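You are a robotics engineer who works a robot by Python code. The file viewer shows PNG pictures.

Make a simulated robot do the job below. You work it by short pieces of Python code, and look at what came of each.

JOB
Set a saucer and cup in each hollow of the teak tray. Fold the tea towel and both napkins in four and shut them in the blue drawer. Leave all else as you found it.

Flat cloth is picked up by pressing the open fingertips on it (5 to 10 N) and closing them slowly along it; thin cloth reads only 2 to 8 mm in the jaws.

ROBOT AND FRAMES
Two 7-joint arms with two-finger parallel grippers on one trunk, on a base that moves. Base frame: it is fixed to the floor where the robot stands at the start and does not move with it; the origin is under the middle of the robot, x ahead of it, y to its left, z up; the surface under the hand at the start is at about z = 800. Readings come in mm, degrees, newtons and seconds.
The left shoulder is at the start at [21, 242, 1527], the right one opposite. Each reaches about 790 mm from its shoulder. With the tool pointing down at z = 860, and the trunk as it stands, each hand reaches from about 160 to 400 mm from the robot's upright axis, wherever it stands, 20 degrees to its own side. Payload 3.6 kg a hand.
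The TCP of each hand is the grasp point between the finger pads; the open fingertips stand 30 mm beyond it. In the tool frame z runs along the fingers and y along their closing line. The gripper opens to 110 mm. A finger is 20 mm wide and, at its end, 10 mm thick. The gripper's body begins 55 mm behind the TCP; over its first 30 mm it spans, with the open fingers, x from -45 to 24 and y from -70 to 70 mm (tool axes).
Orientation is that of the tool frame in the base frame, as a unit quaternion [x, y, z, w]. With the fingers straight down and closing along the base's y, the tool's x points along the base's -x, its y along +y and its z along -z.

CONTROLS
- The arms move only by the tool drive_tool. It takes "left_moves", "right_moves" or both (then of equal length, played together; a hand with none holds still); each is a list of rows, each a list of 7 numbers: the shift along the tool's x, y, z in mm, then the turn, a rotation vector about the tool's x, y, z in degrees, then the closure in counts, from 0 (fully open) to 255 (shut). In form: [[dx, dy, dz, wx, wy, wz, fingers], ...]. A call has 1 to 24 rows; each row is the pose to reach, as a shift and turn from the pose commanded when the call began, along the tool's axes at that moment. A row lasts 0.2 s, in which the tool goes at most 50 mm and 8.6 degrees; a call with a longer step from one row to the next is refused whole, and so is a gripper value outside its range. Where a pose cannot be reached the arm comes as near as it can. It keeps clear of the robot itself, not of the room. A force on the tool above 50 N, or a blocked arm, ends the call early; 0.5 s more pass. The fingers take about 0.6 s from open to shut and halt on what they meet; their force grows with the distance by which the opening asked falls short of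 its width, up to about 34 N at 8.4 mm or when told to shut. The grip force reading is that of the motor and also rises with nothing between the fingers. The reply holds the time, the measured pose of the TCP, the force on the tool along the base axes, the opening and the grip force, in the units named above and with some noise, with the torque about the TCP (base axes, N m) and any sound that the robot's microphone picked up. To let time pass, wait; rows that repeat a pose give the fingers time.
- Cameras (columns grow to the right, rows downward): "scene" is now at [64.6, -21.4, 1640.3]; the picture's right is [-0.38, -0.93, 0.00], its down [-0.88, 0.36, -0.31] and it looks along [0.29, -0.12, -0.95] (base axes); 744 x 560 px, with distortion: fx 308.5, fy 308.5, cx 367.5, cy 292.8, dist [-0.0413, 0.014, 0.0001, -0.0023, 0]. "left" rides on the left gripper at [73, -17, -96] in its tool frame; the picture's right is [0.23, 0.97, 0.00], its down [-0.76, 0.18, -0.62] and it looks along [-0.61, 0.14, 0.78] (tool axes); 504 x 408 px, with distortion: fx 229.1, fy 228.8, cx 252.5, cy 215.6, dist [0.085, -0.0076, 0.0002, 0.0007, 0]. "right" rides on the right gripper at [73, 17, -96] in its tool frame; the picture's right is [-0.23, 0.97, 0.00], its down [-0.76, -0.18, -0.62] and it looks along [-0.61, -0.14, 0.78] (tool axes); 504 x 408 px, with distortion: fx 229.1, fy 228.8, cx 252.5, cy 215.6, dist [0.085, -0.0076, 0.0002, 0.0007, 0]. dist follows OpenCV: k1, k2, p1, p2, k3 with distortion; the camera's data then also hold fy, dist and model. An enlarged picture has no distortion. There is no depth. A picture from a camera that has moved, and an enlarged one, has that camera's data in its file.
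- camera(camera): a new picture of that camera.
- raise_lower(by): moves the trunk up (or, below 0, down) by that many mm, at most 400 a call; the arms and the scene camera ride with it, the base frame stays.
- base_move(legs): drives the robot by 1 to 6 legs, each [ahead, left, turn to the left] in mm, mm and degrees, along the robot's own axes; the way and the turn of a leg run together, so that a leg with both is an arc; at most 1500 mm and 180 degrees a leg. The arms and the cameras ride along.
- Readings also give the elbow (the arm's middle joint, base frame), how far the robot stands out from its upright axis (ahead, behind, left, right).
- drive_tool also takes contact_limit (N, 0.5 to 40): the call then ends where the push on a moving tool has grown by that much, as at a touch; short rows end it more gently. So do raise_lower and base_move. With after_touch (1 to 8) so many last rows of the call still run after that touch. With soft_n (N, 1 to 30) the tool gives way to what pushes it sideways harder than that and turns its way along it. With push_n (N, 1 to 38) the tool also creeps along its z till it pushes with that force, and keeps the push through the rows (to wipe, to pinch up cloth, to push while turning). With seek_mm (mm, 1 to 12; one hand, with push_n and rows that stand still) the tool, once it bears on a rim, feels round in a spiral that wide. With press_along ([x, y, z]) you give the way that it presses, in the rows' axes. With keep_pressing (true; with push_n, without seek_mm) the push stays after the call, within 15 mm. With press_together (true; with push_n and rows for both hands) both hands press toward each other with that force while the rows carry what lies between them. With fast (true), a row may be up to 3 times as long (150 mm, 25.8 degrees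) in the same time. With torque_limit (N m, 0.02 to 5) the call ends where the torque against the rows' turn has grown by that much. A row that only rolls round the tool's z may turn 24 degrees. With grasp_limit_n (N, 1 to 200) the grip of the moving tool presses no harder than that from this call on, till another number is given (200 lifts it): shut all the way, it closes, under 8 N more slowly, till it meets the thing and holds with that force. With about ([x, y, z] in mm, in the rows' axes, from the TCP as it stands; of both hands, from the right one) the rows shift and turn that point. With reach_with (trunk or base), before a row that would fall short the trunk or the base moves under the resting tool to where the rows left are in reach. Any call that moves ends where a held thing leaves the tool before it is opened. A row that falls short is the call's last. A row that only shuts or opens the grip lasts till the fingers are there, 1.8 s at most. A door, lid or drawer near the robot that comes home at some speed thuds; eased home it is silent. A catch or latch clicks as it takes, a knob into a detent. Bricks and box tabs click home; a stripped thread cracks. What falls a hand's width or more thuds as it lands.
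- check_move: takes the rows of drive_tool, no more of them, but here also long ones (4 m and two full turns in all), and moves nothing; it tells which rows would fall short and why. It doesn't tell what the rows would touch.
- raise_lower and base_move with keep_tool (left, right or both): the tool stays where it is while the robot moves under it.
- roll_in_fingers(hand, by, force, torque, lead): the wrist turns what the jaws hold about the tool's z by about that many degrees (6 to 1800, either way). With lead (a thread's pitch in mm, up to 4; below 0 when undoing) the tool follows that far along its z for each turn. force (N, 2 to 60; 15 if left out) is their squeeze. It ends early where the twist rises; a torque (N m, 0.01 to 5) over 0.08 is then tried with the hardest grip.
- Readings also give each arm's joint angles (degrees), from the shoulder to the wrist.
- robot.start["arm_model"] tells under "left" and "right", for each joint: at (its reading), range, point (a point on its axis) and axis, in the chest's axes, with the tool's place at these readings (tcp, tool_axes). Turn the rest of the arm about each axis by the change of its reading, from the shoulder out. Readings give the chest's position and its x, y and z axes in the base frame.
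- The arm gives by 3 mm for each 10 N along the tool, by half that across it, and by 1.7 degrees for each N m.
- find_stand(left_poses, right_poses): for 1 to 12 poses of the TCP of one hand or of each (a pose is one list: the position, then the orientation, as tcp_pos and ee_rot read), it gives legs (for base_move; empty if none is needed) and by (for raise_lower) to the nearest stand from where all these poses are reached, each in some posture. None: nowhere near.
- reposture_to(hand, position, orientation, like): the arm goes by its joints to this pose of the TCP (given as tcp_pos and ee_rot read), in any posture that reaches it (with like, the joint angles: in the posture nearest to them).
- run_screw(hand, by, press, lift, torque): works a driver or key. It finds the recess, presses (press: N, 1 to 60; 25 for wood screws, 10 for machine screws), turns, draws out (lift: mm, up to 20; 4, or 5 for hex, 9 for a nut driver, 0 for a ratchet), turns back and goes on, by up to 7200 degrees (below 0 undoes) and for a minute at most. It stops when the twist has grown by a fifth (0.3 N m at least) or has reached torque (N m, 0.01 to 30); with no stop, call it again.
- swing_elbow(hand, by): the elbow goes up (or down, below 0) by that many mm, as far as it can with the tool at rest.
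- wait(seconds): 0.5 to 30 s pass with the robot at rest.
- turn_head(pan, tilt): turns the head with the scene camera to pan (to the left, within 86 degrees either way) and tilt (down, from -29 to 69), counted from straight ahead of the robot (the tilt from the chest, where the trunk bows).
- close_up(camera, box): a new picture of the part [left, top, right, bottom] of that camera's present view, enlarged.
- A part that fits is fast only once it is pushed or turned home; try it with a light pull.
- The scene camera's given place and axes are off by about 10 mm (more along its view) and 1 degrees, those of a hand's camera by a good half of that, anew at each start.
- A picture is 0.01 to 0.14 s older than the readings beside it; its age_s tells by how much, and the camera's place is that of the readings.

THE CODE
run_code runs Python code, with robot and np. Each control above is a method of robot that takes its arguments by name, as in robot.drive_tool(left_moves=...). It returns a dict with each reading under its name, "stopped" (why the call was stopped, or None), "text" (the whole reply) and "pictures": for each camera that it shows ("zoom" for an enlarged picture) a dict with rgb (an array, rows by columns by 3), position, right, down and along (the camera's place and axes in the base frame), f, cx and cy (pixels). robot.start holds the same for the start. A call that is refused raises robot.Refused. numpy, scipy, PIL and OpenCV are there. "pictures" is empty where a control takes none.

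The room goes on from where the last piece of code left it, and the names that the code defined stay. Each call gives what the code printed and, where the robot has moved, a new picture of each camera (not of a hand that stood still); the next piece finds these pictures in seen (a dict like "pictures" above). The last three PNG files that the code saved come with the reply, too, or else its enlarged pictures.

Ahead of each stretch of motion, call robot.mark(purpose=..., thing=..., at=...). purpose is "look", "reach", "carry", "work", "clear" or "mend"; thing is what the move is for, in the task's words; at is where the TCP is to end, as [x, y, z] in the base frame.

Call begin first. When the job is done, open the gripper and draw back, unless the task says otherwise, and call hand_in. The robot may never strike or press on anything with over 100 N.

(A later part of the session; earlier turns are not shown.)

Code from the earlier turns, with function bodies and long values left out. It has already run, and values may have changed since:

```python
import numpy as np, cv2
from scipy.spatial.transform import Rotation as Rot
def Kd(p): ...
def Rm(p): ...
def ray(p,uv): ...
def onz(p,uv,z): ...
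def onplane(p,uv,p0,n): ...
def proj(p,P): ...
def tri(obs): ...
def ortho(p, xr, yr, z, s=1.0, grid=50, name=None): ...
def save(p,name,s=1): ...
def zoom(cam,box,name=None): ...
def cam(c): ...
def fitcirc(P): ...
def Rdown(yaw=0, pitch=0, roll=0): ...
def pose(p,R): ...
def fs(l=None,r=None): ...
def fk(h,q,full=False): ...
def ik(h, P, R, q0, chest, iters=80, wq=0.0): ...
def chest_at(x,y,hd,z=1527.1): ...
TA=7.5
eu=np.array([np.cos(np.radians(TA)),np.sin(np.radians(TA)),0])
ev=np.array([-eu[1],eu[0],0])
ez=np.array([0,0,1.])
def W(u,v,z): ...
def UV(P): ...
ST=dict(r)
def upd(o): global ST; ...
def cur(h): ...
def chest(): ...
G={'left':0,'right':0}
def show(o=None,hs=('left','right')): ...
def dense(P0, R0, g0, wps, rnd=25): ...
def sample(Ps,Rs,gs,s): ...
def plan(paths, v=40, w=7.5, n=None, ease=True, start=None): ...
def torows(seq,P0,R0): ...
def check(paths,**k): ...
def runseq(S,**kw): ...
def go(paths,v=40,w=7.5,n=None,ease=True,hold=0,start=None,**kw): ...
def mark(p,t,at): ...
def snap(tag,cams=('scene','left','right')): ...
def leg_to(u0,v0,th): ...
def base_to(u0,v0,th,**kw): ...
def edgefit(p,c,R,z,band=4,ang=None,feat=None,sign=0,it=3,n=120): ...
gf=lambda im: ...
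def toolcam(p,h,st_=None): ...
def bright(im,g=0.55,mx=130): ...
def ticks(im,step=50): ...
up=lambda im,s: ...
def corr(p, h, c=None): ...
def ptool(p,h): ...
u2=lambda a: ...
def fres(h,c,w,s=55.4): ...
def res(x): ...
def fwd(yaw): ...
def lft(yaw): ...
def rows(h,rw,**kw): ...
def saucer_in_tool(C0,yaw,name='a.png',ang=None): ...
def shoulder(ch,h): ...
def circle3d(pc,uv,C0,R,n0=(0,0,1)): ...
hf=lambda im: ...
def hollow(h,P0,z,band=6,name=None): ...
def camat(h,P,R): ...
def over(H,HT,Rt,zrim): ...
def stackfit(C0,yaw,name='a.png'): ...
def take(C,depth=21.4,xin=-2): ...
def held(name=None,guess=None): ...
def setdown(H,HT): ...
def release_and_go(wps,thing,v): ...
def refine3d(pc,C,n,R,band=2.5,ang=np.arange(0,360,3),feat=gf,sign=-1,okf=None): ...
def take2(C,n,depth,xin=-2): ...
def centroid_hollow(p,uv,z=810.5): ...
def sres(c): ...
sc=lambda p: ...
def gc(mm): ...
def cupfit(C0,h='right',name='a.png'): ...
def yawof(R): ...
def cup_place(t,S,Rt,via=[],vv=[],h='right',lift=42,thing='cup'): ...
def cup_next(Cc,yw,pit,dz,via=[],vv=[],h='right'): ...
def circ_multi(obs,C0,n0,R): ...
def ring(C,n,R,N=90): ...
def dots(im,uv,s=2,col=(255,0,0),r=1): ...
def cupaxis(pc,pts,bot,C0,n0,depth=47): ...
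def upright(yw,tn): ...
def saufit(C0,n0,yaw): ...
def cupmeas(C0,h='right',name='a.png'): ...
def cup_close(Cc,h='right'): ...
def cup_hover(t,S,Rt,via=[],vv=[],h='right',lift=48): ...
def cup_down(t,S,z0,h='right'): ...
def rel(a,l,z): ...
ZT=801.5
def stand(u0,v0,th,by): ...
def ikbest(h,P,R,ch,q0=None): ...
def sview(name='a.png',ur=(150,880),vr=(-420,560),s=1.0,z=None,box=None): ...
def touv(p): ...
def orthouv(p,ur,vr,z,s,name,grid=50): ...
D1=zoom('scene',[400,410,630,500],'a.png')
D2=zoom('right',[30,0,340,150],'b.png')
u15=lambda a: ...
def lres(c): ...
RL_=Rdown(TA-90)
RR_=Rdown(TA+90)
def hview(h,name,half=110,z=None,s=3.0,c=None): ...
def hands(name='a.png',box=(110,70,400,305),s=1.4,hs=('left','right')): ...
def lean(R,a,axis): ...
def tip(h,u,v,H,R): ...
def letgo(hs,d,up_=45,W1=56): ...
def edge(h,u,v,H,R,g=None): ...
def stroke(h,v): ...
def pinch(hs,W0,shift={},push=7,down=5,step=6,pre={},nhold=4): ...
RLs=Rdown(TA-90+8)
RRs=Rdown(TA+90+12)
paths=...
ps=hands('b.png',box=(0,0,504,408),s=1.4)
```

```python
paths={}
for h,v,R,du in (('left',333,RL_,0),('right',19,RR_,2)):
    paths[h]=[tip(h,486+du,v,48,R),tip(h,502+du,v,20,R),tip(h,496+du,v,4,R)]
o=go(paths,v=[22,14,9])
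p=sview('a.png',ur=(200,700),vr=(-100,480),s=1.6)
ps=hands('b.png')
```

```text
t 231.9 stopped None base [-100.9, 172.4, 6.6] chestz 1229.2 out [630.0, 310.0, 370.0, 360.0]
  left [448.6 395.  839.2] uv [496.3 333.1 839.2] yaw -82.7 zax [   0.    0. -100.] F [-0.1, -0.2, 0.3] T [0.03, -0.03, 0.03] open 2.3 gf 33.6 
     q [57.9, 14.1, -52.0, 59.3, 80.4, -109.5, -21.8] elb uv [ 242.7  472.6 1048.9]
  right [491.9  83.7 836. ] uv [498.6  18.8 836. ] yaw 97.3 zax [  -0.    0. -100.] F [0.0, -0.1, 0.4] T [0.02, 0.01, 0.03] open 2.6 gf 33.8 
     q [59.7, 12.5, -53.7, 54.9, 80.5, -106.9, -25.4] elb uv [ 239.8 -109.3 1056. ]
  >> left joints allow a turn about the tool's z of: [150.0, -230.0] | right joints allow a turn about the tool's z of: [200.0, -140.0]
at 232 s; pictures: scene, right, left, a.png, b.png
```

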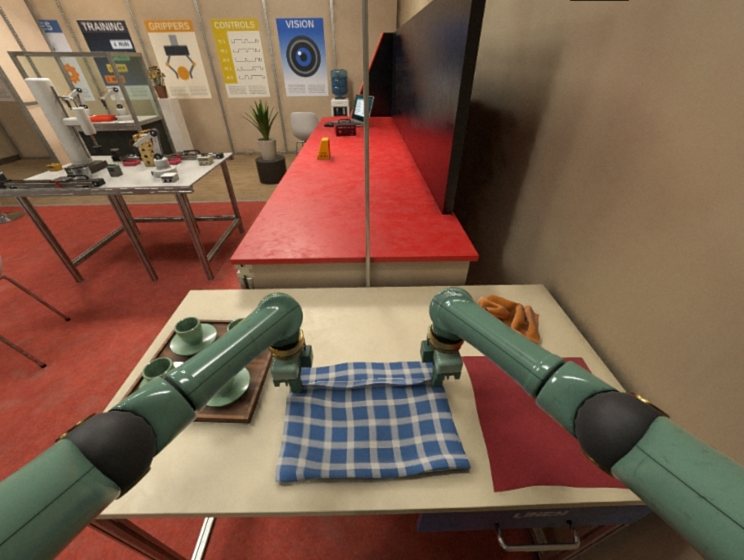

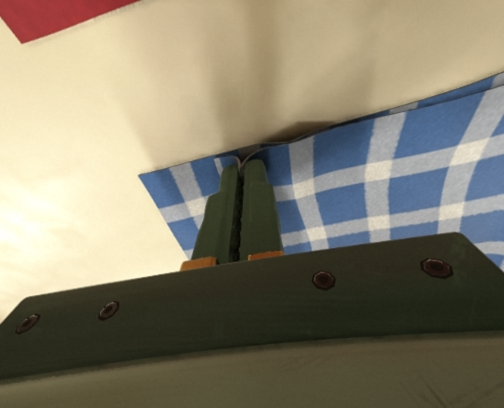

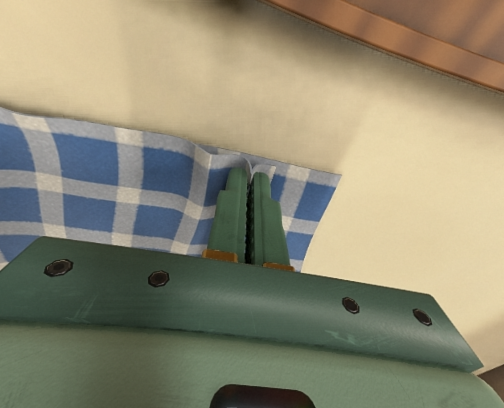

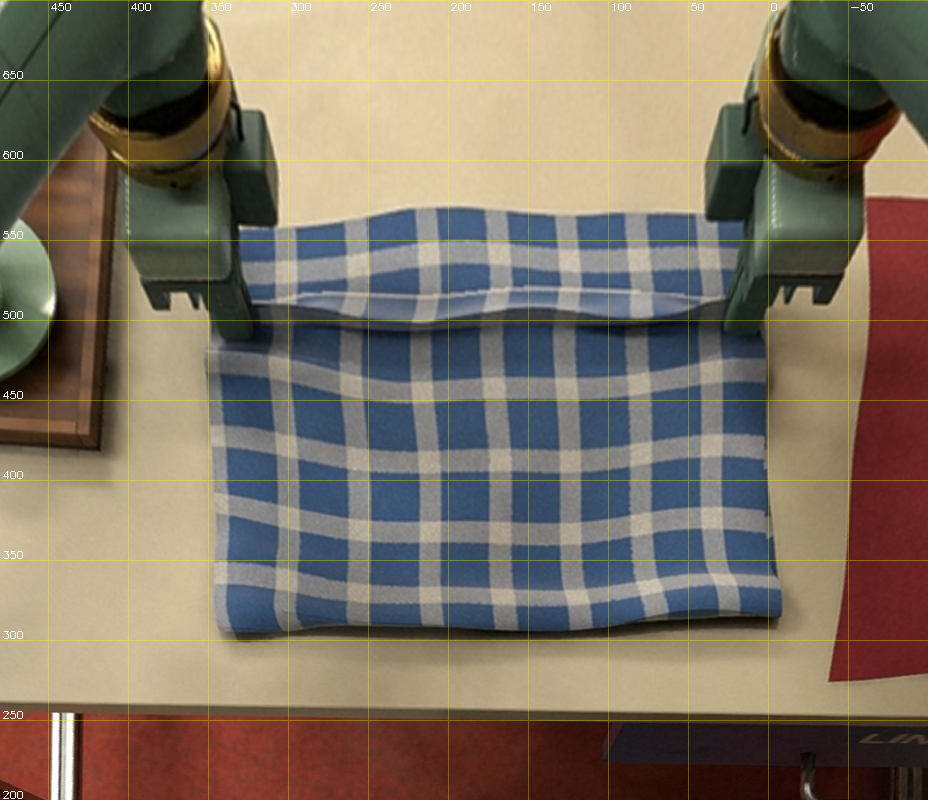

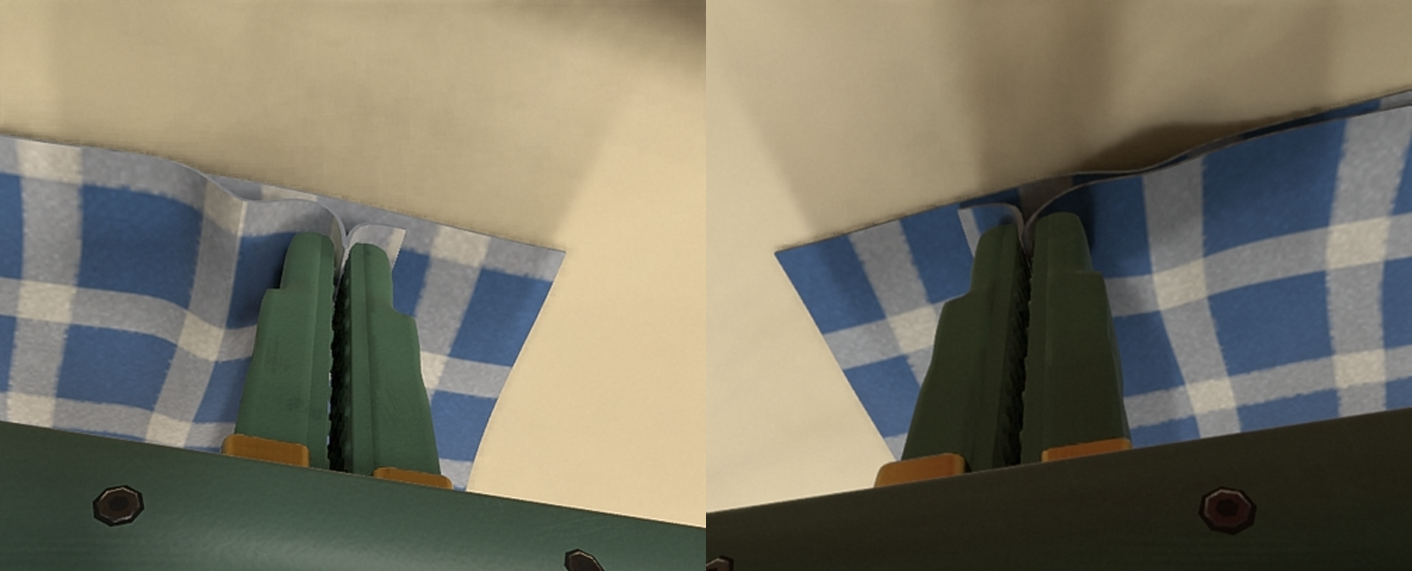

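```python
def unpinch(hs,d,W1=46,push=4,down=3.5,step=8,nhold=3,frac=0.5,extra=0):
    kw={}
    for h in hs:
        P,R=cur(h);dd=d[h] if isinstance(d,dict) else d;dn=down[h] if isinstance(down,dict) else down
        rw=[list(R.T@(-ez*dn))+[0,0,0,255] for i in range(nhold)]
        ops=list(np.linspace(13,W1,int(round((W1-13)/step))+1))
        for op in ops: rw.append(list(R.T@(-ez*dn+dd*((op-3)*frac+extra*(op-3)/(W1-3))))+[0,0,0,gc(op)])
        kw[h+'_moves']=[[float(x) for x in r_[:6]]+[int(r_[6])] for r_ in rw]
    o=upd(robot.drive_tool(push_n=push,**kw))
    for h in hs: G[h]=gc(W1)
    show(o,hs);return o
o=unpinch(('left','right'),eu,W1=46)
ps=hands('b.png')
p=sview('a.png',ur=(200,700),vr=(-100,480),s=1.6)
```

```text
t 233.9 stopped None base [-100.9, 172.4, 6.6] chestz 1229.2 out [660.0, 310.0, 350.0, 340.0]
  left [469.3 397.5 836.5] uv [517.2 332.8 836.5] yaw -82.8 zax [   0.    0. -100.] F [-1.3, -0.7, 3.6] T [0.03, 0.01, -0.01] open 45.8 gf 0.1 
     q [61.5, 10.0, -51.8, 48.1, 78.0, -104.9, -28.9] elb uv [ 255.   450.6 1064. ]
  right [512.3  86.7 832.9] uv [519.2  19.1 832.9] yaw 97.3 zax [  -0.   -0. -100.] F [-1.4, -0.2, 3.6] T [0.0, -0.01, -0.01] open 45.5 gf 0.1 
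     q [63.7, 7.5, -53.6, 42.0, 78.0, -101.8, -33.1] elb uv [ 254.5  -82.1 1072.9]
  >> left joints allow a turn about the tool's z of: [140.0, -230.0] | right joints allow a turn about the tool's z of: [210.0, -140.0]
at 234 s; pictures: scene, right, left, b.png, a.png
```

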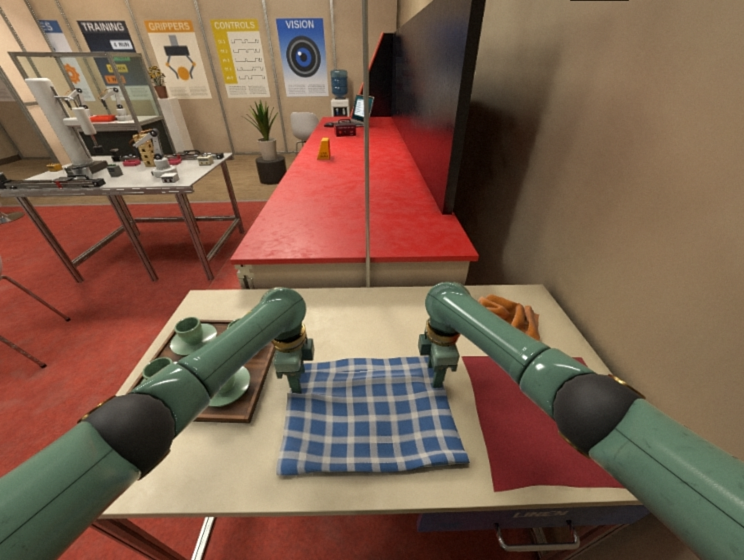

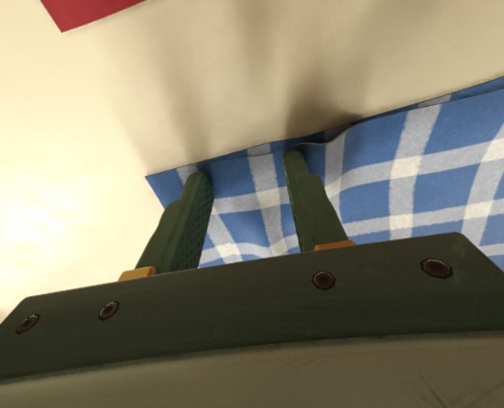

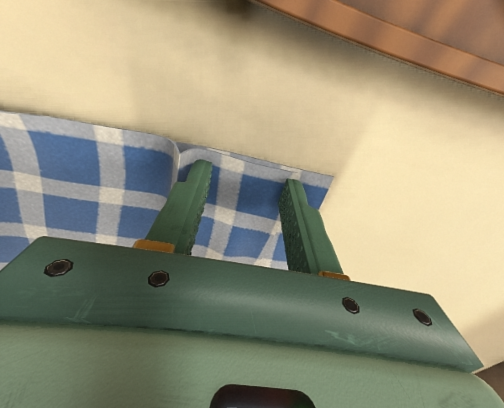

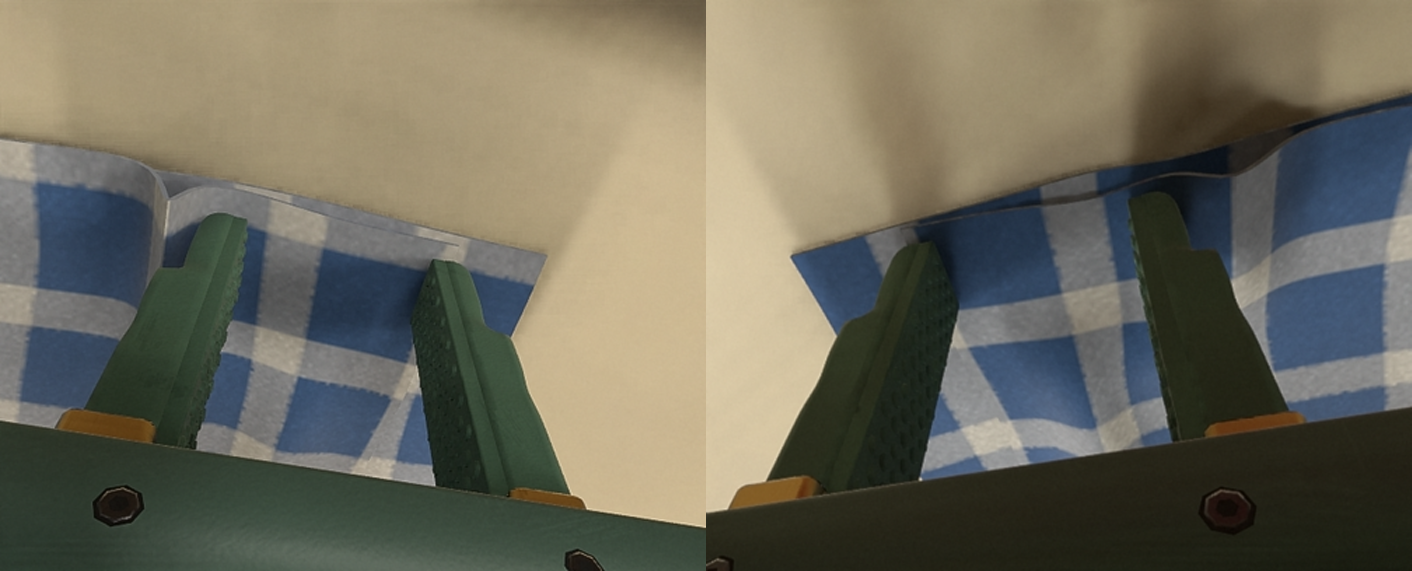

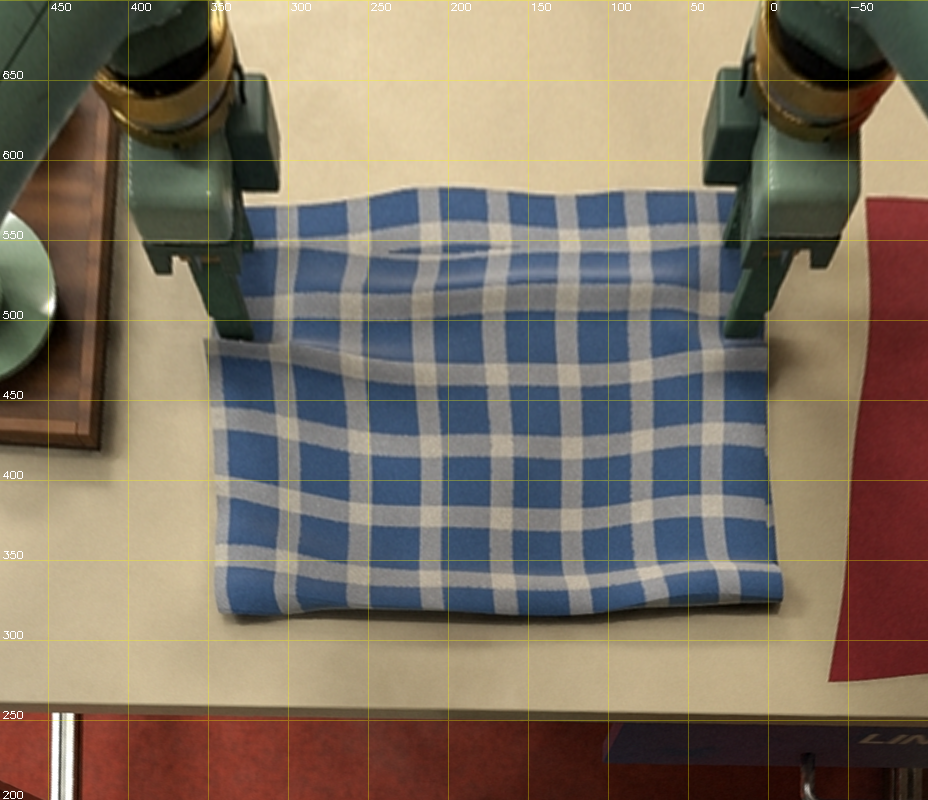

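```python
p=sc(zoom('scene',(400,480,660,560)));save(bright(up(p['rgb'],1.6)) if False else up(p['rgb'],1.6),'a.png')
print(p['rgb'].shape,UV(p['position']))
for nm in ('D1','D2'):
    try:
        d_=globals()[nm];print(nm,type(d_), d_.keys() if isinstance(d_,dict) else '')
    except Exception as e: print(e)
save(np.hstack([up(D1['rgb'],1),up(D2['rgb'],1)]) if D1['rgb'].shape==D2['rgb'].shape else D1['rgb'],'b.png')
```

```text
(564, 744, 3) [  79.3  182.4 1393.3]
D1 <class 'dict'> dict_keys(['position', 'right', 'down', 'along', 'f', 'cx', 'cy', 'age_s', 'rgb'])
D2 <class 'dict'> dict_keys(['position', 'right', 'down', 'along', 'f', 'cx', 'cy', 'age_s', 'rgb'])
at 234 s; pictures: a.png, b.png
```

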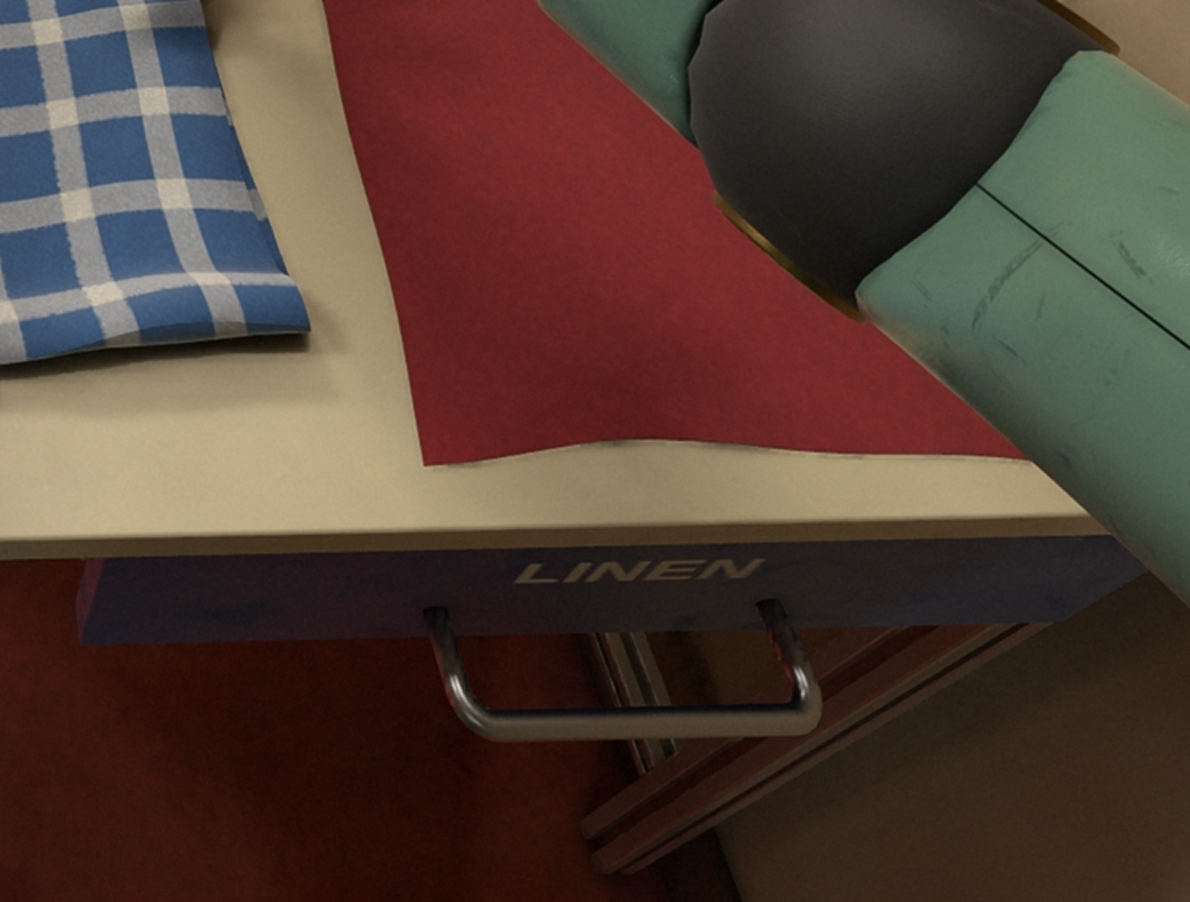

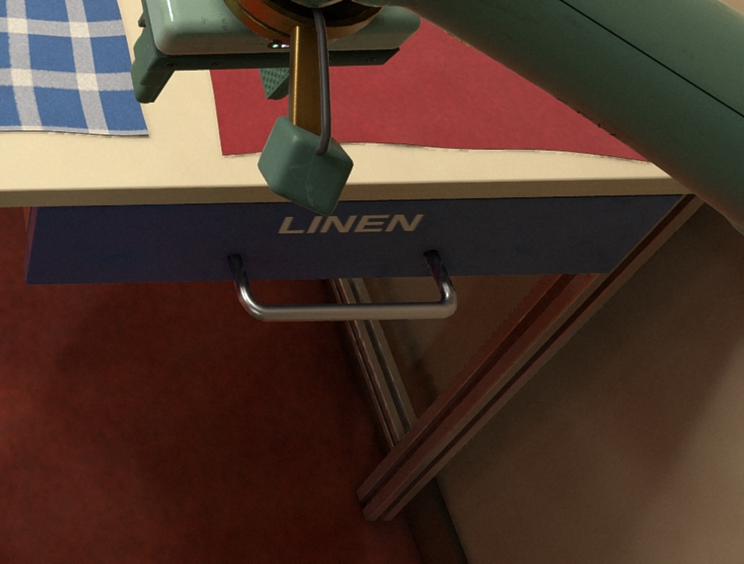

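```python
RH=lean(RR_,-62,ev)
print(np.round(UV(RH.T),2))
def ikseq(h,poses,ch,q0=None,n=6):
    q=np.array(ST[h+'_joint angles'] if q0 is None else q0,float);out=[]
    for P,R in poses:
        q,e,pts=ik(h,P,R,q,ch,200);out.append((round(e,1),np.round(q).astype(int).tolist(),np.round(UV(pts[3])).astype(int).tolist()))
    return out
Rfar=Rdown(TA+180);Rnear=Rdown(TA)
for st_ in [(-60,270,-20),(-60,270,-35),(-20,270,-35),(0,280,-45),(40,270,-45),(0,270,-25)]:
    ch=stand(*st_,-300);print('STAND',st_)
    for r_ in ikseq('right',[(W(u,-130,700),RH) for u in (205,100,0,-100,-160)],ch): print('   pull',r_)
    for r_ in ikseq('left',[tip('left',570,174,0,Rfar),tip('left',500,174,200,Rfar)],ch): print('   Lfar',r_)
    for r_ in ikseq('right',[tip('right',335,174,0,Rnear),tip('right',265,174,200,Rnear)],ch): print('   Rnear',r_)
```

```text
[[ 0.  -1.   0. ]
 [-0.5 -0.  -0.9]
 [ 0.9 -0.  -0.5]]
STAND (-60, 270, -20)
   pull (np.float64(0.2), [-13, 31, -18, 86, -38, 5, -33], [-196, -99, 958])
   pull (np.float64(0.0), [-31, 27, -3, 91, -41, 19, -43], [-269, -58, 984])
   pull (np.float64(0.0), [-43, 22, 8, 89, -42, 35, -55], [-314, -25, 1016])
   pull (np.float64(0.0), [-50, 20, 14, 80, -42, 54, -68], [-338, -8, 1042])
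   pull (np.float64(0.1), [-52, 20, 16, 72, -42, 66, -76], [-344, -7, 1051])
   Lfar (np.float64(6.5), [71, -6, -40, 17, 61, -92, -115], [333, 332, 1110])
   Lfar (np.float64(0.0), [75, 12, -53, 73, 118, -147, -53], [372, 416, 1130])
   Rnear (np.float64(0.1), [45, -2, -62, 82, 78, -127, 89], [117, -14, 989])
   Rnear (np.float64(0.0), [74, 6, -71, 113, 136, -149, 141], [188, -84, 1115])
STAND (-60, 270, -35)
   pull (np.float64(0.0), [11, 33, -46, 78, 1, 2, -63], [-200, -111, 954])
   pull (np.float64(0.0), [-7, 41, -35, 88, -2, 10, -67], [-285, -99, 978])
   pull (np.float64(0.0), [-23, 45, -25, 90, -4, 22, -74], [-345, -84, 1013])
   pull (np.float64(0.0), [-37, 47, -18, 85, -6, 39, -82], [-383, -72, 1048])
   pull (np.float64(0.1), [-43, 48, -15, 79, -8, 51, -87], [-396, -66, 1063])
   Lfar (np.float64(0.0), [57, 27, -50, 60, 85, -106, -91], [391, 399, 1057])
   Lfar (np.float64(0.0), [74, 40, -57, 94, 127, -139, -45], [430, 442, 1141])
   Rnear (np.float64(0.1), [47, -19, -67, 63, 70, -118, 73], [84, 29, 1016])
   Rnear (np.float64(0.1), [71, -11, -70, 99, 135, -158, 133], [126, -51, 1104])
STAND (-20, 270, -35)
   pull (np.float64(0.2), [4, 36, -42, 83, -3, 4, -61], [-195, -107, 960])
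   pull (np.float64(0.0), [-14, 42, -30, 89, -6, 14, -67], [-272, -90, 990])
   pull (np.float64(0.0), [-30, 45, -20, 89, -8, 29, -75], [-324, -74, 1026])
   pull (np.float64(0.0), [-41, 47, -14, 81, -11, 46, -83], [-354, -62, 1057])
   pull (np.float64(0.1), [-45, 47, -12, 74, -13, 59, -88], [-363, -57, 1067])
   Lfar (np.float64(0.0), [53, 30, -51, 73, 86, -109, -81], [424, 423, 1044])
   Lfar (np.float64(0.0), [74, 41, -59, 103, 129, -138, -37], [470, 450, 1142])
   Rnear (np.float64(0.1), [43, -13, -69, 77, 74, -126, 82], [99, 10, 992])
   Rnear (np.float64(0.1), [78, -6, -77, 109, 131, -141, 130], [165, -83, 1131])
STAND (0, 280, -45)
   pull (np.float64(0.1), [21, 36, -63, 77, 22, 7, -80], [-187, -107, 970])
   pull (np.float64(0.0), [8, 48, -58, 85, 19, 16, -85], [-265, -102, 999])
   pull (np.float64(0.0), [-4, 57, -54, 86, 17, 30, -90], [-316, -98, 1036])
   pull (np.float64(0.0), [-14, 63, -52, 80, 14, 48, -97], [-345, -95, 1066])
   pull (np.float64(0.1), [-18, 64, -53, 73, 10, 61, -100], [-354, -90, 1075])
   Lfar (np.float64(0.2), [42, 45, -45, 89, 90, -108, -71], [468, 444, 1046])
   Lfar (np.float64(0.0), [68, 55, -54, 116, 131, -136, -30], [514, 452, 1146])
   Rnear (np.float64(0.0), [42, -19, -73, 73, 73, -125, 76], [83, 33, 996])
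   Rnear (np.float64(0.1), [77, -12, -79, 106, 130, -141, 123], [138, -71, 1132])
STAND (40, 270, -45)
   pull (np.float64(0.2), [13, 40, -58, 82, 15, 8, -78], [-184, -106, 974])
   pull (np.float64(0.0), [-1, 51, -51, 87, 13, 20, -83], [-254, -98, 1009])
   pull (np.float64(0.0), [-13, 58, -46, 85, 11, 35, -90], [-297, -93, 1046])
   pull (np.float64(0.0), [-22, 62, -45, 77, 7, 54, -97], [-319, -88, 1071])
   pull (np.float64(0.2), [-26, 62, -45, 68, 3, 67, -100], [-326, -82, 1075])
   Lfar (np.float64(0.0), [38, 47, -46, 99, 90, -109, -64], [502, 455, 1042])
   Lfar (np.float64(0.0), [67, 56, -55, 124, 133, -136, -22], [553, 447, 1146])
   Rnear (np.float64(0.0), [39, -14, -76, 84, 76, -131, 85], [99, 12, 977])
   Rnear (np.float64(0.1), [76, -11, -80, 115, 134, -144, 134], [174, -83, 1124])
STAND (0, 270, -25)
   pull (np.float64(0.0), [-17, 32, -18, 89, -35, 10, -39], [-187, -86, 967])
   pull (np.float64(0.0), [-34, 30, -4, 91, -38, 24, -50], [-250, -48, 998])
   pull (np.float64(0.0), [-45, 27, 6, 86, -38, 42, -62], [-287, -22, 1030])
   pull (np.float64(0.0), [-51, 26, 11, 75, -39, 61, -75], [-305, -12, 1051])
   pull (np.float64(0.2), [-51, 27, 11, 64, -40, 74, -84], [-307, -15, 1054])
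   Lfar (np.float64(0.0), [58, 16, -56, 63, 83, -109, -84], [410, 414, 1047])
   Lfar (np.float64(0.0), [77, 26, -63, 95, 127, -141, -39], [458, 447, 1138])
   Rnear (np.float64(0.0), [41, 0, -68, 92, 81, -132, 96], [133, -27, 974])
   Rnear (np.float64(0.0), [75, 4, -75, 121, 137, -147, 146], [223, -93, 1118])
at 234 s; pictures: none, as the robot has not moved
```

```python
SD=(-20,285,-28)
def carry_over(P,R,st_):
    # pose to hold now so that it becomes (P,R) after driving to stand st_
    x,y,hd=ST['robot x, y, heading'];b1=W(st_[0],st_[1],0);Rz=Rot.from_euler('z',hd-(TA+st_[2]),degrees=True).as_matrix()
    return np.array([x,y,0])+Rz@(np.array(P,float)-b1),Rz@R
PL1,RL1=carry_over(*tip('left',540,174,130,Rfar),SD)
PR1,RR1=carry_over(W(170,-130,935),lean(RR_,-35,ev),SD)
print(UV(PL1),UV(PR1))
pl,_=cur('left');pr,_=cur('right')
paths={'left':[(pl+ez*30,RL_),(pl+ez*90-eu*10,lean(RL_,-15,ez)),(PL1,RL1,gc(60))],'right':[(pr+ez*30,RR_),(pr+ez*90-eu*50,RR_),(PR1,RR1,gc(40))]}
check(paths,v=[20,40,45])
mark('clear','tea towel',PR1)
o=go(paths,v=[20,40,45])
p=sview('a.png',ur=(200,700),vr=(-100,480),s=1.6)
```

```text
[471.6 340.4 965. ] [280.7 -98.8 935. ]
11 rows: every row is in reach
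t 236.6 stopped None base [-100.9, 172.5, 6.6] chestz 1229.0 out [620.0, 310.0, 420.0, 620.0]
  left [422.7 399.3 963.8] uv [471.2 340.7 963.8] yaw -145.2 zax [   1.   -0. -100.] F [-0.3, -0.3, 0.0] T [0.05, -0.05, -0.01] open 59.8 gf 0.0 
     q [63.6, 22.3, -50.0, 81.7, 106.4, -137.2, -57.2] elb uv [ 250.4  516.6 1082. ]
  right [292.1 -62.1 934.3] uv [281.5 -99.7 934.3] yaw 124.9 zax [ 48.  33. -82.] F [0.0, -0.5, 0.4] T [0.07, 0.03, 0.04] open 39.8 gf 0.2 
     q [0.1, 77.2, -23.1, 140.4, 55.7, -60.2, -39.5] elb uv [  -4.4 -362.5 1145.1]
  >> left joints allow a turn about the tool's z of: [120.0, -240.0] | right joints allow a turn about the tool's z of: [240.0, -140.0]
at 237 s; pictures: scene, right, left, a.png
```

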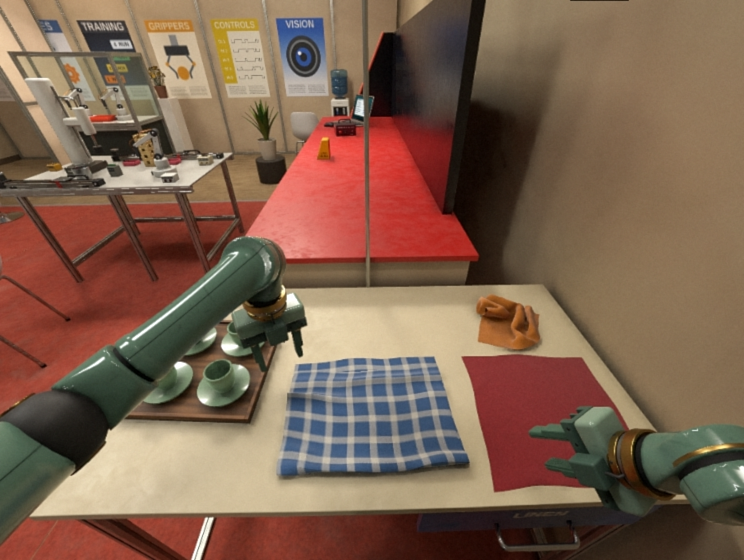

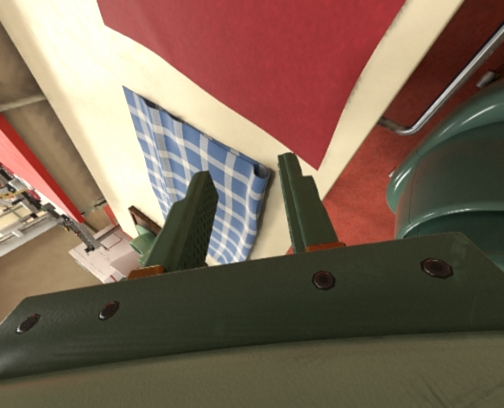

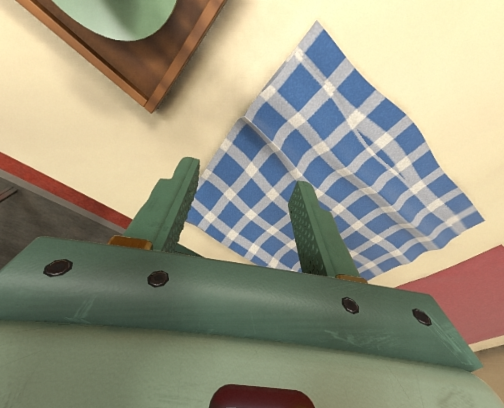

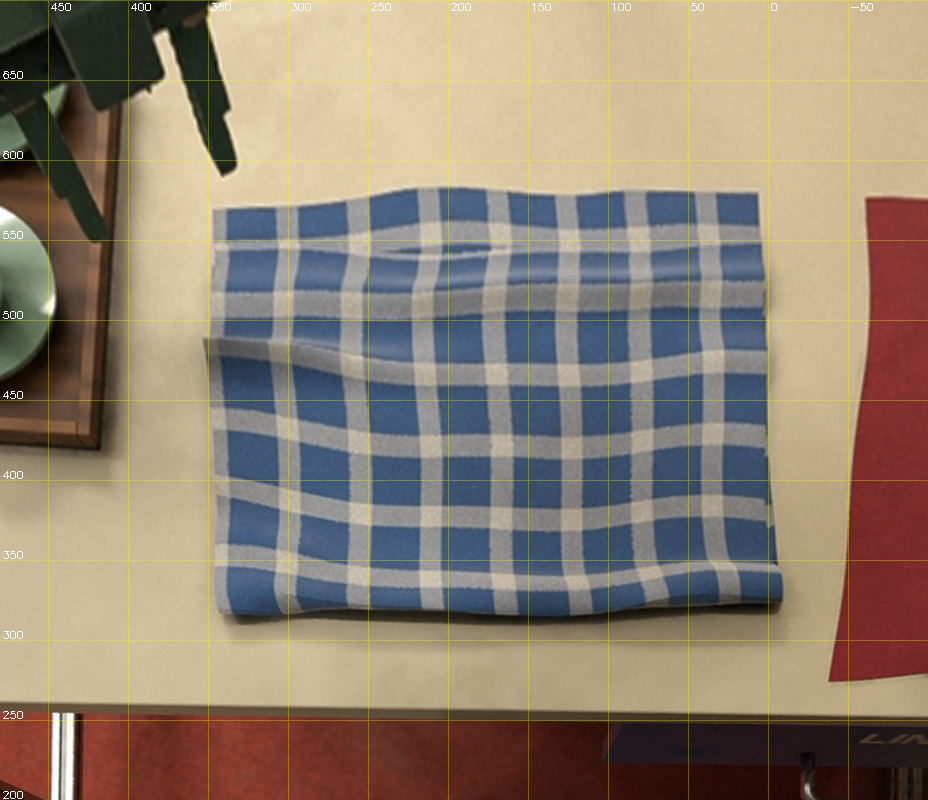

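```python
print(leg_to(*SD))
mark('reach','blue drawer',W(170,-130,935))
o=base_to(*SD)
pr=corr(cam('right'),'right');save(up(pr['rgb'],1.6),'b.png')
```

```text
[30.833447443519347, 113.02084108023764, -27.100000000000005]
t 238.4 stopped None base [-51.0, 276.4, -20.4] chestz 1229.2 out [620.0, 310.0, 420.0, 620.0]
  left [512.7 245.  963.9] uv [540.3 176.  963.9] yaw -172.2 zax [   1.   -0. -100.] F [-0.5, 0.0, 0.3] T [0.0, -0.06, -0.01] open 59.8 gf 0.1 
     q [63.7, 22.3, -50.1, 81.6, 106.3, -137.2, -57.2] elb uv [ 424.3  433.3 1082. ]
  right [ 186.3 -106.7  933.6] uv [ 170.8 -130.1  933.6] yaw 97.8 zax [ 57.   8. -82.] F [-0.1, -0.4, 0.4] T [0.07, 0.01, 0.05] open 39.8 gf 0.2 
     q [0.0, 77.2, -23.2, 140.3, 55.6, -60.1, -39.4] elb uv [-202.2 -233.5 1143.9]
base uv [-14.5 280.7   0. ] th -27.9
at 238 s; pictures: scene, right, left, b.png
```

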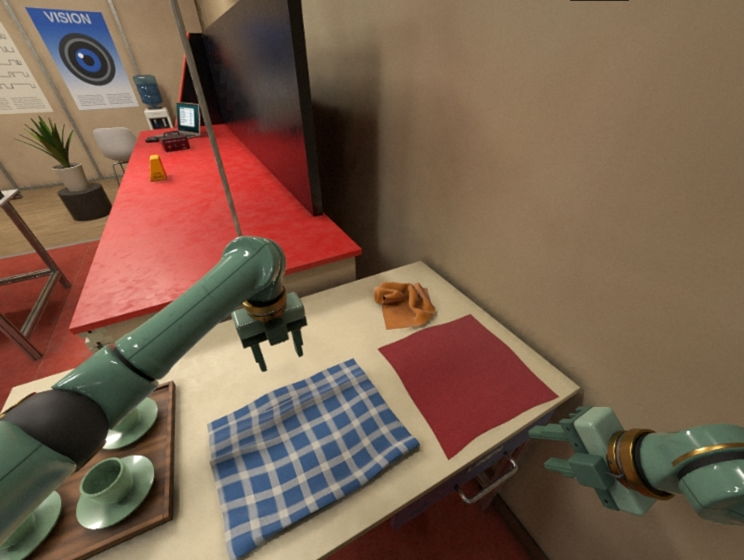

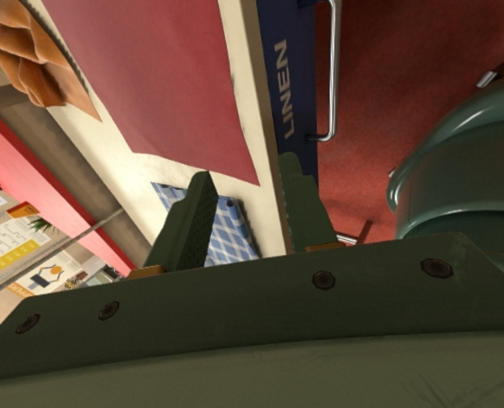

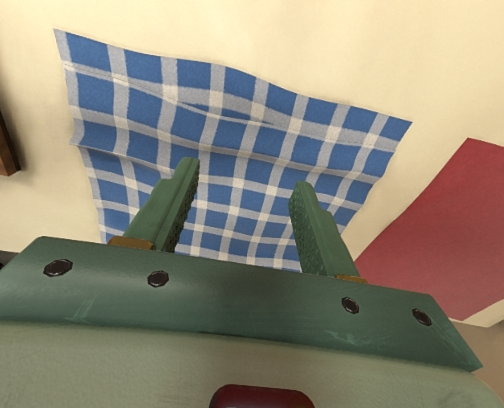

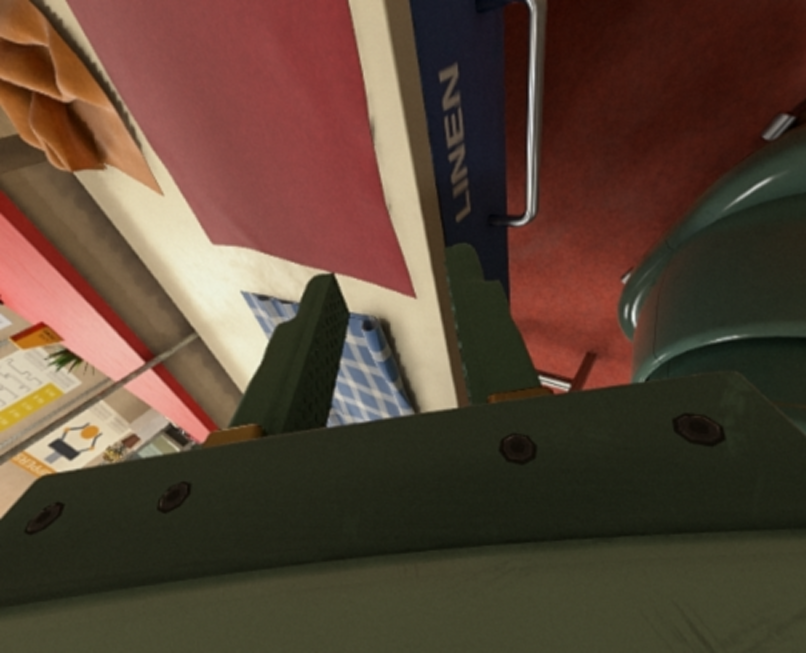

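```python
HA=corr(zoom('right',(270,0,390,160)),'right');HS=sc(zoom('scene',(440,440,540,520)))
RH=lean(RR_,-65,ev)
Pb=W(217,-130,697)
pre_=Pb-RH[:,2]*75
paths={'right':[(W(135,-130,830),lean(RR_,-55,ev)),(pre_,RH,gc(40))]}
check(paths,v=45)
mark('reach','blue drawer',Pb-RH[:,2]*12)
o=go(paths,v=45)
HB=corr(zoom('right',(120,0,400,260)),'right')
save(HA['rgb'],'a.png');save(up(HB['rgb'],1.4),'b.png');save(HS['rgb'],'c.png')
print(HA['rgb'].shape,HB['rgb'].shape,HS['rgb'].shape)
```

```text
6 rows: every row is in reach
t 240.5 stopped None base [-51.1, 276.2, -20.3] chestz 1229.2 out [620.0, 310.0, 420.0, 500.0]
  right [ 166.1 -109.5  728.8] uv [ 150.4 -130.2  728.8] yaw 97.7 zax [ 90.  12. -42.] F [0.0, -0.3, 0.2] T [0.08, -0.01, 0.05] open 39.8 gf 0.0 
     q [-20.6, 38.1, -17.4, 93.3, -18.4, 13.4, -54.8] elb uv [-242.8  -81.9  991. ]
  >> right joints allow a turn about the tool's z of: [300.0, -150.0]
(408, 504, 3) (408, 504, 3) (564, 744, 3)
at 241 s; pictures: scene, right, a.png, b.png, c.png
```

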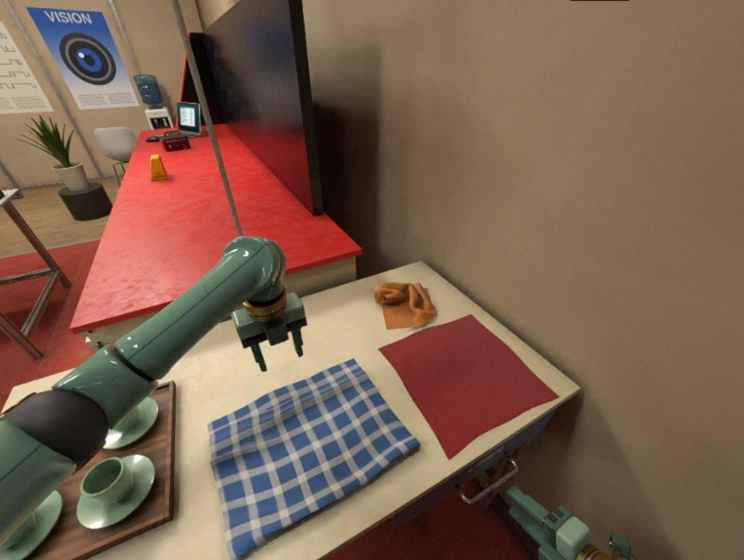

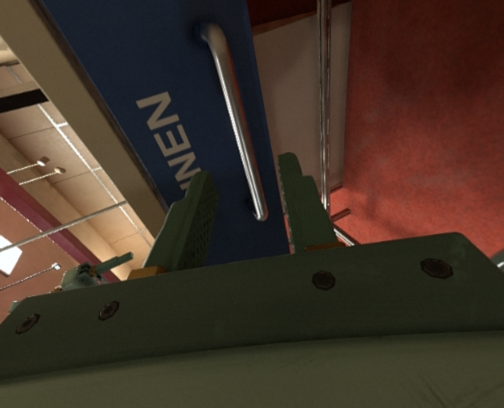

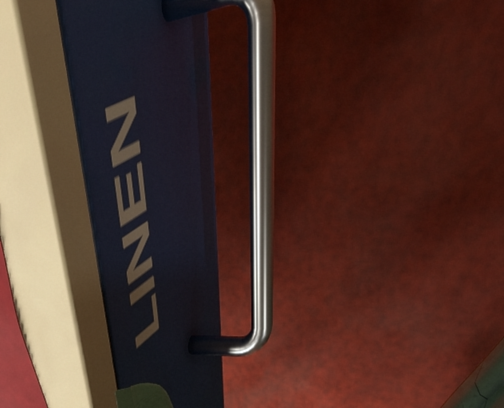

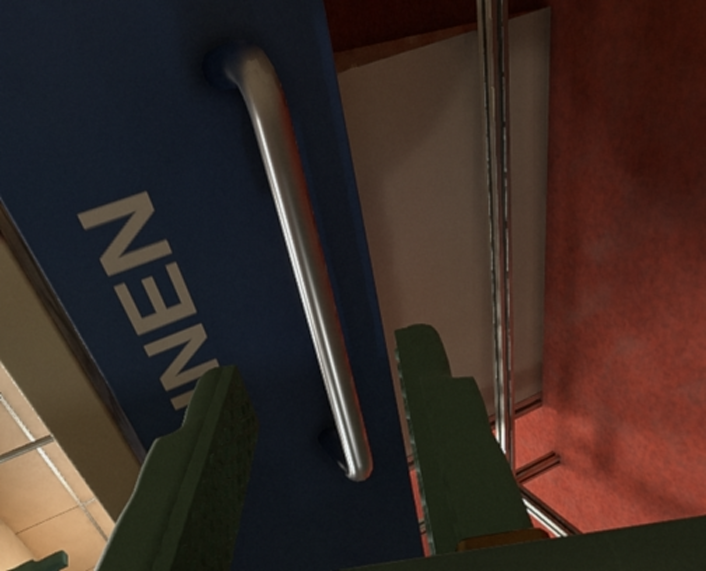

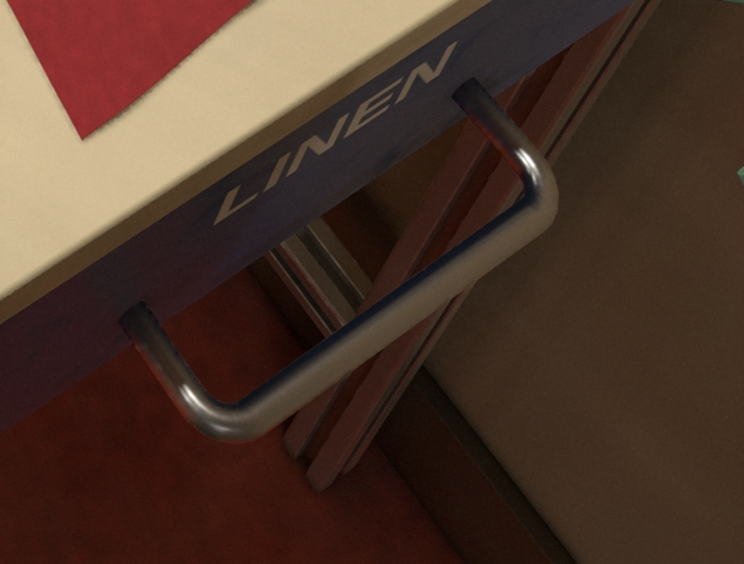

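```python
def plane_of(p,a,b):
    n=np.cross(ray(p,a)[0],ray(p,b)[0]);n/=np.linalg.norm(n);return n,n@np.array(p['position'])
pls=[plane_of(HA,(263,40),(262,320)),plane_of(HB,(268/1.4,110/1.4),(353/1.4,440/1.4)),plane_of(HS,(280,398),(510,237))]
for v_ in (-80,-130,-180):
    A=np.array([n for n,d in pls]+[ev]);b=np.array([d for n,d in pls]+[v_]);X=np.linalg.lstsq(A,b,rcond=None)[0];print(UV(X),np.round(A@X-b,1))
for nm,ob in (('postL',[(HA,(192,345)),(HB,(332/1.4,438/1.4)),(HS,(133,318))]),('postR',[(HB,(225/1.4,66/1.4)),(HS,(466,92))]),('N',[(HA,(134,97)),(HB,(147/1.4,192/1.4))])):
    X,r_=tri(ob);print(nm,UV(X),np.round(r_,1))
```

```text
[215.2 -80.  700.1] [ 0.3 -0.1  0.3 -0. ]
[ 214.1 -130.   700.3] [ 0.1 -0.   0.1 -0. ]
[ 212.9 -180.   700.5] [-0.1  0.  -0.1  0. ]
postL [253.  -59.5 698.5] [0.9 0.8 0.7]
postR [ 250.4 -199.9  698.3] [0.8 0.8]
N [ 251.8 -175.   733.2] [0. 0.]
at 241 s; pictures: none, as the robot has not moved
```

```python
Pb=W(214,-130,700.3);DD=(-eu+0.015*ev);DD/=np.linalg.norm(DD)
Pg=Pb-RH[:,2]*10
o=go({'right':[(Pg-RH[:,2]*25,RH,gc(36)),(Pg,RH,gc(30))]},v=[30,15])
o=rows('right',[[0,0,0,0,0,0,255]])
if o['right_opening']>5:
    P,R=cur('right');DRW0=P.copy()
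    mark('work','blue drawer',P+DD*300)
    o=rows('right',[list(R.T@(DD*s))+[0,0,0,255] for s in (4,12,26,46,70,95,120,145,170,190,200)],soft_n=8)
```

```text
t 241.7 stopped None base [-51.1, 276.2, -20.3] chestz 1229.1 out [620.0, 310.0, 420.0, 480.0]
  right [ 220.3 -102.2  704.7] uv [ 205.1 -130.1  704.7] yaw 97.4 zax [ 90.  12. -42.] F [-0.4, -0.2, 0.0] T [0.08, -0.04, 0.04] open 31.7 gf 0.1 
     q [-8.5, 33.7, -24.5, 83.6, -19.6, 12.4, -53.6] elb uv [-191.6  -83.8  963. ]
  >> right joints allow a turn about the tool's z of: [300.0, -150.0]
t 242.2 stopped None base [-51.1, 276.2, -20.3] chestz 1229.2 out [620.0, 310.0, 420.0, 480.0]
  right [ 220.6 -102.2  705. ] uv [ 205.4 -130.1  705. ] yaw 97.4 zax [ 90.  12. -42.] F [0.5, -0.4, 2.0] T [0.08, -0.09, 0.01] open 9.6 gf 34.1 
     q [-8.4, 33.7, -24.5, 83.6, -19.6, 12.5, -53.6] elb uv [-190.6  -83.7  963. ]
  >> right joints allow a turn about the tool's z of: [300.0, -150.0]
t 244.8 stopped None base [-51.1, 276.2, -20.3] chestz 1229.2 out [620.0, 310.0, 420.0, 490.0]
  right [  22.1 -125.2  704.9] uv [   5.6 -127.   704.9] yaw 97.6 zax [ 90.  12. -42.] F [0.9, 1.6, 0.4] T [0.13, -0.2, 0.16] open 9.6 gf 33.9 
     q [-38.6, 35.0, -4.4, 84.9, -23.0, 39.5, -70.3] elb uv [-302.9  -40.8 1024.9]
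  >> right joints allow a turn about the tool's z of: [300.0, -120.0]
at 245 s; pictures: scene, right
```

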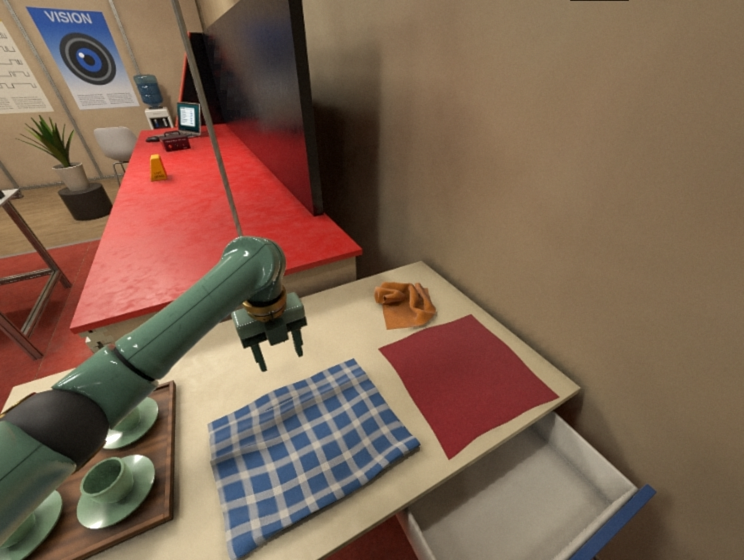

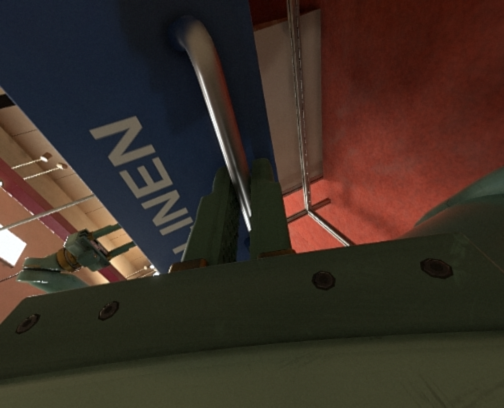

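```python
mark('look','blue drawer',cur('right')[0])
o=upd(robot.turn_head(pan=-25,tilt=60))
p=sc(cam('scene'));save(up(p['rgb'],1.6),'a.png');print(UV(p['position']))
```

```text
[  82.5  199.3 1361.7]
at 246 s; pictures: scene, a.png
```

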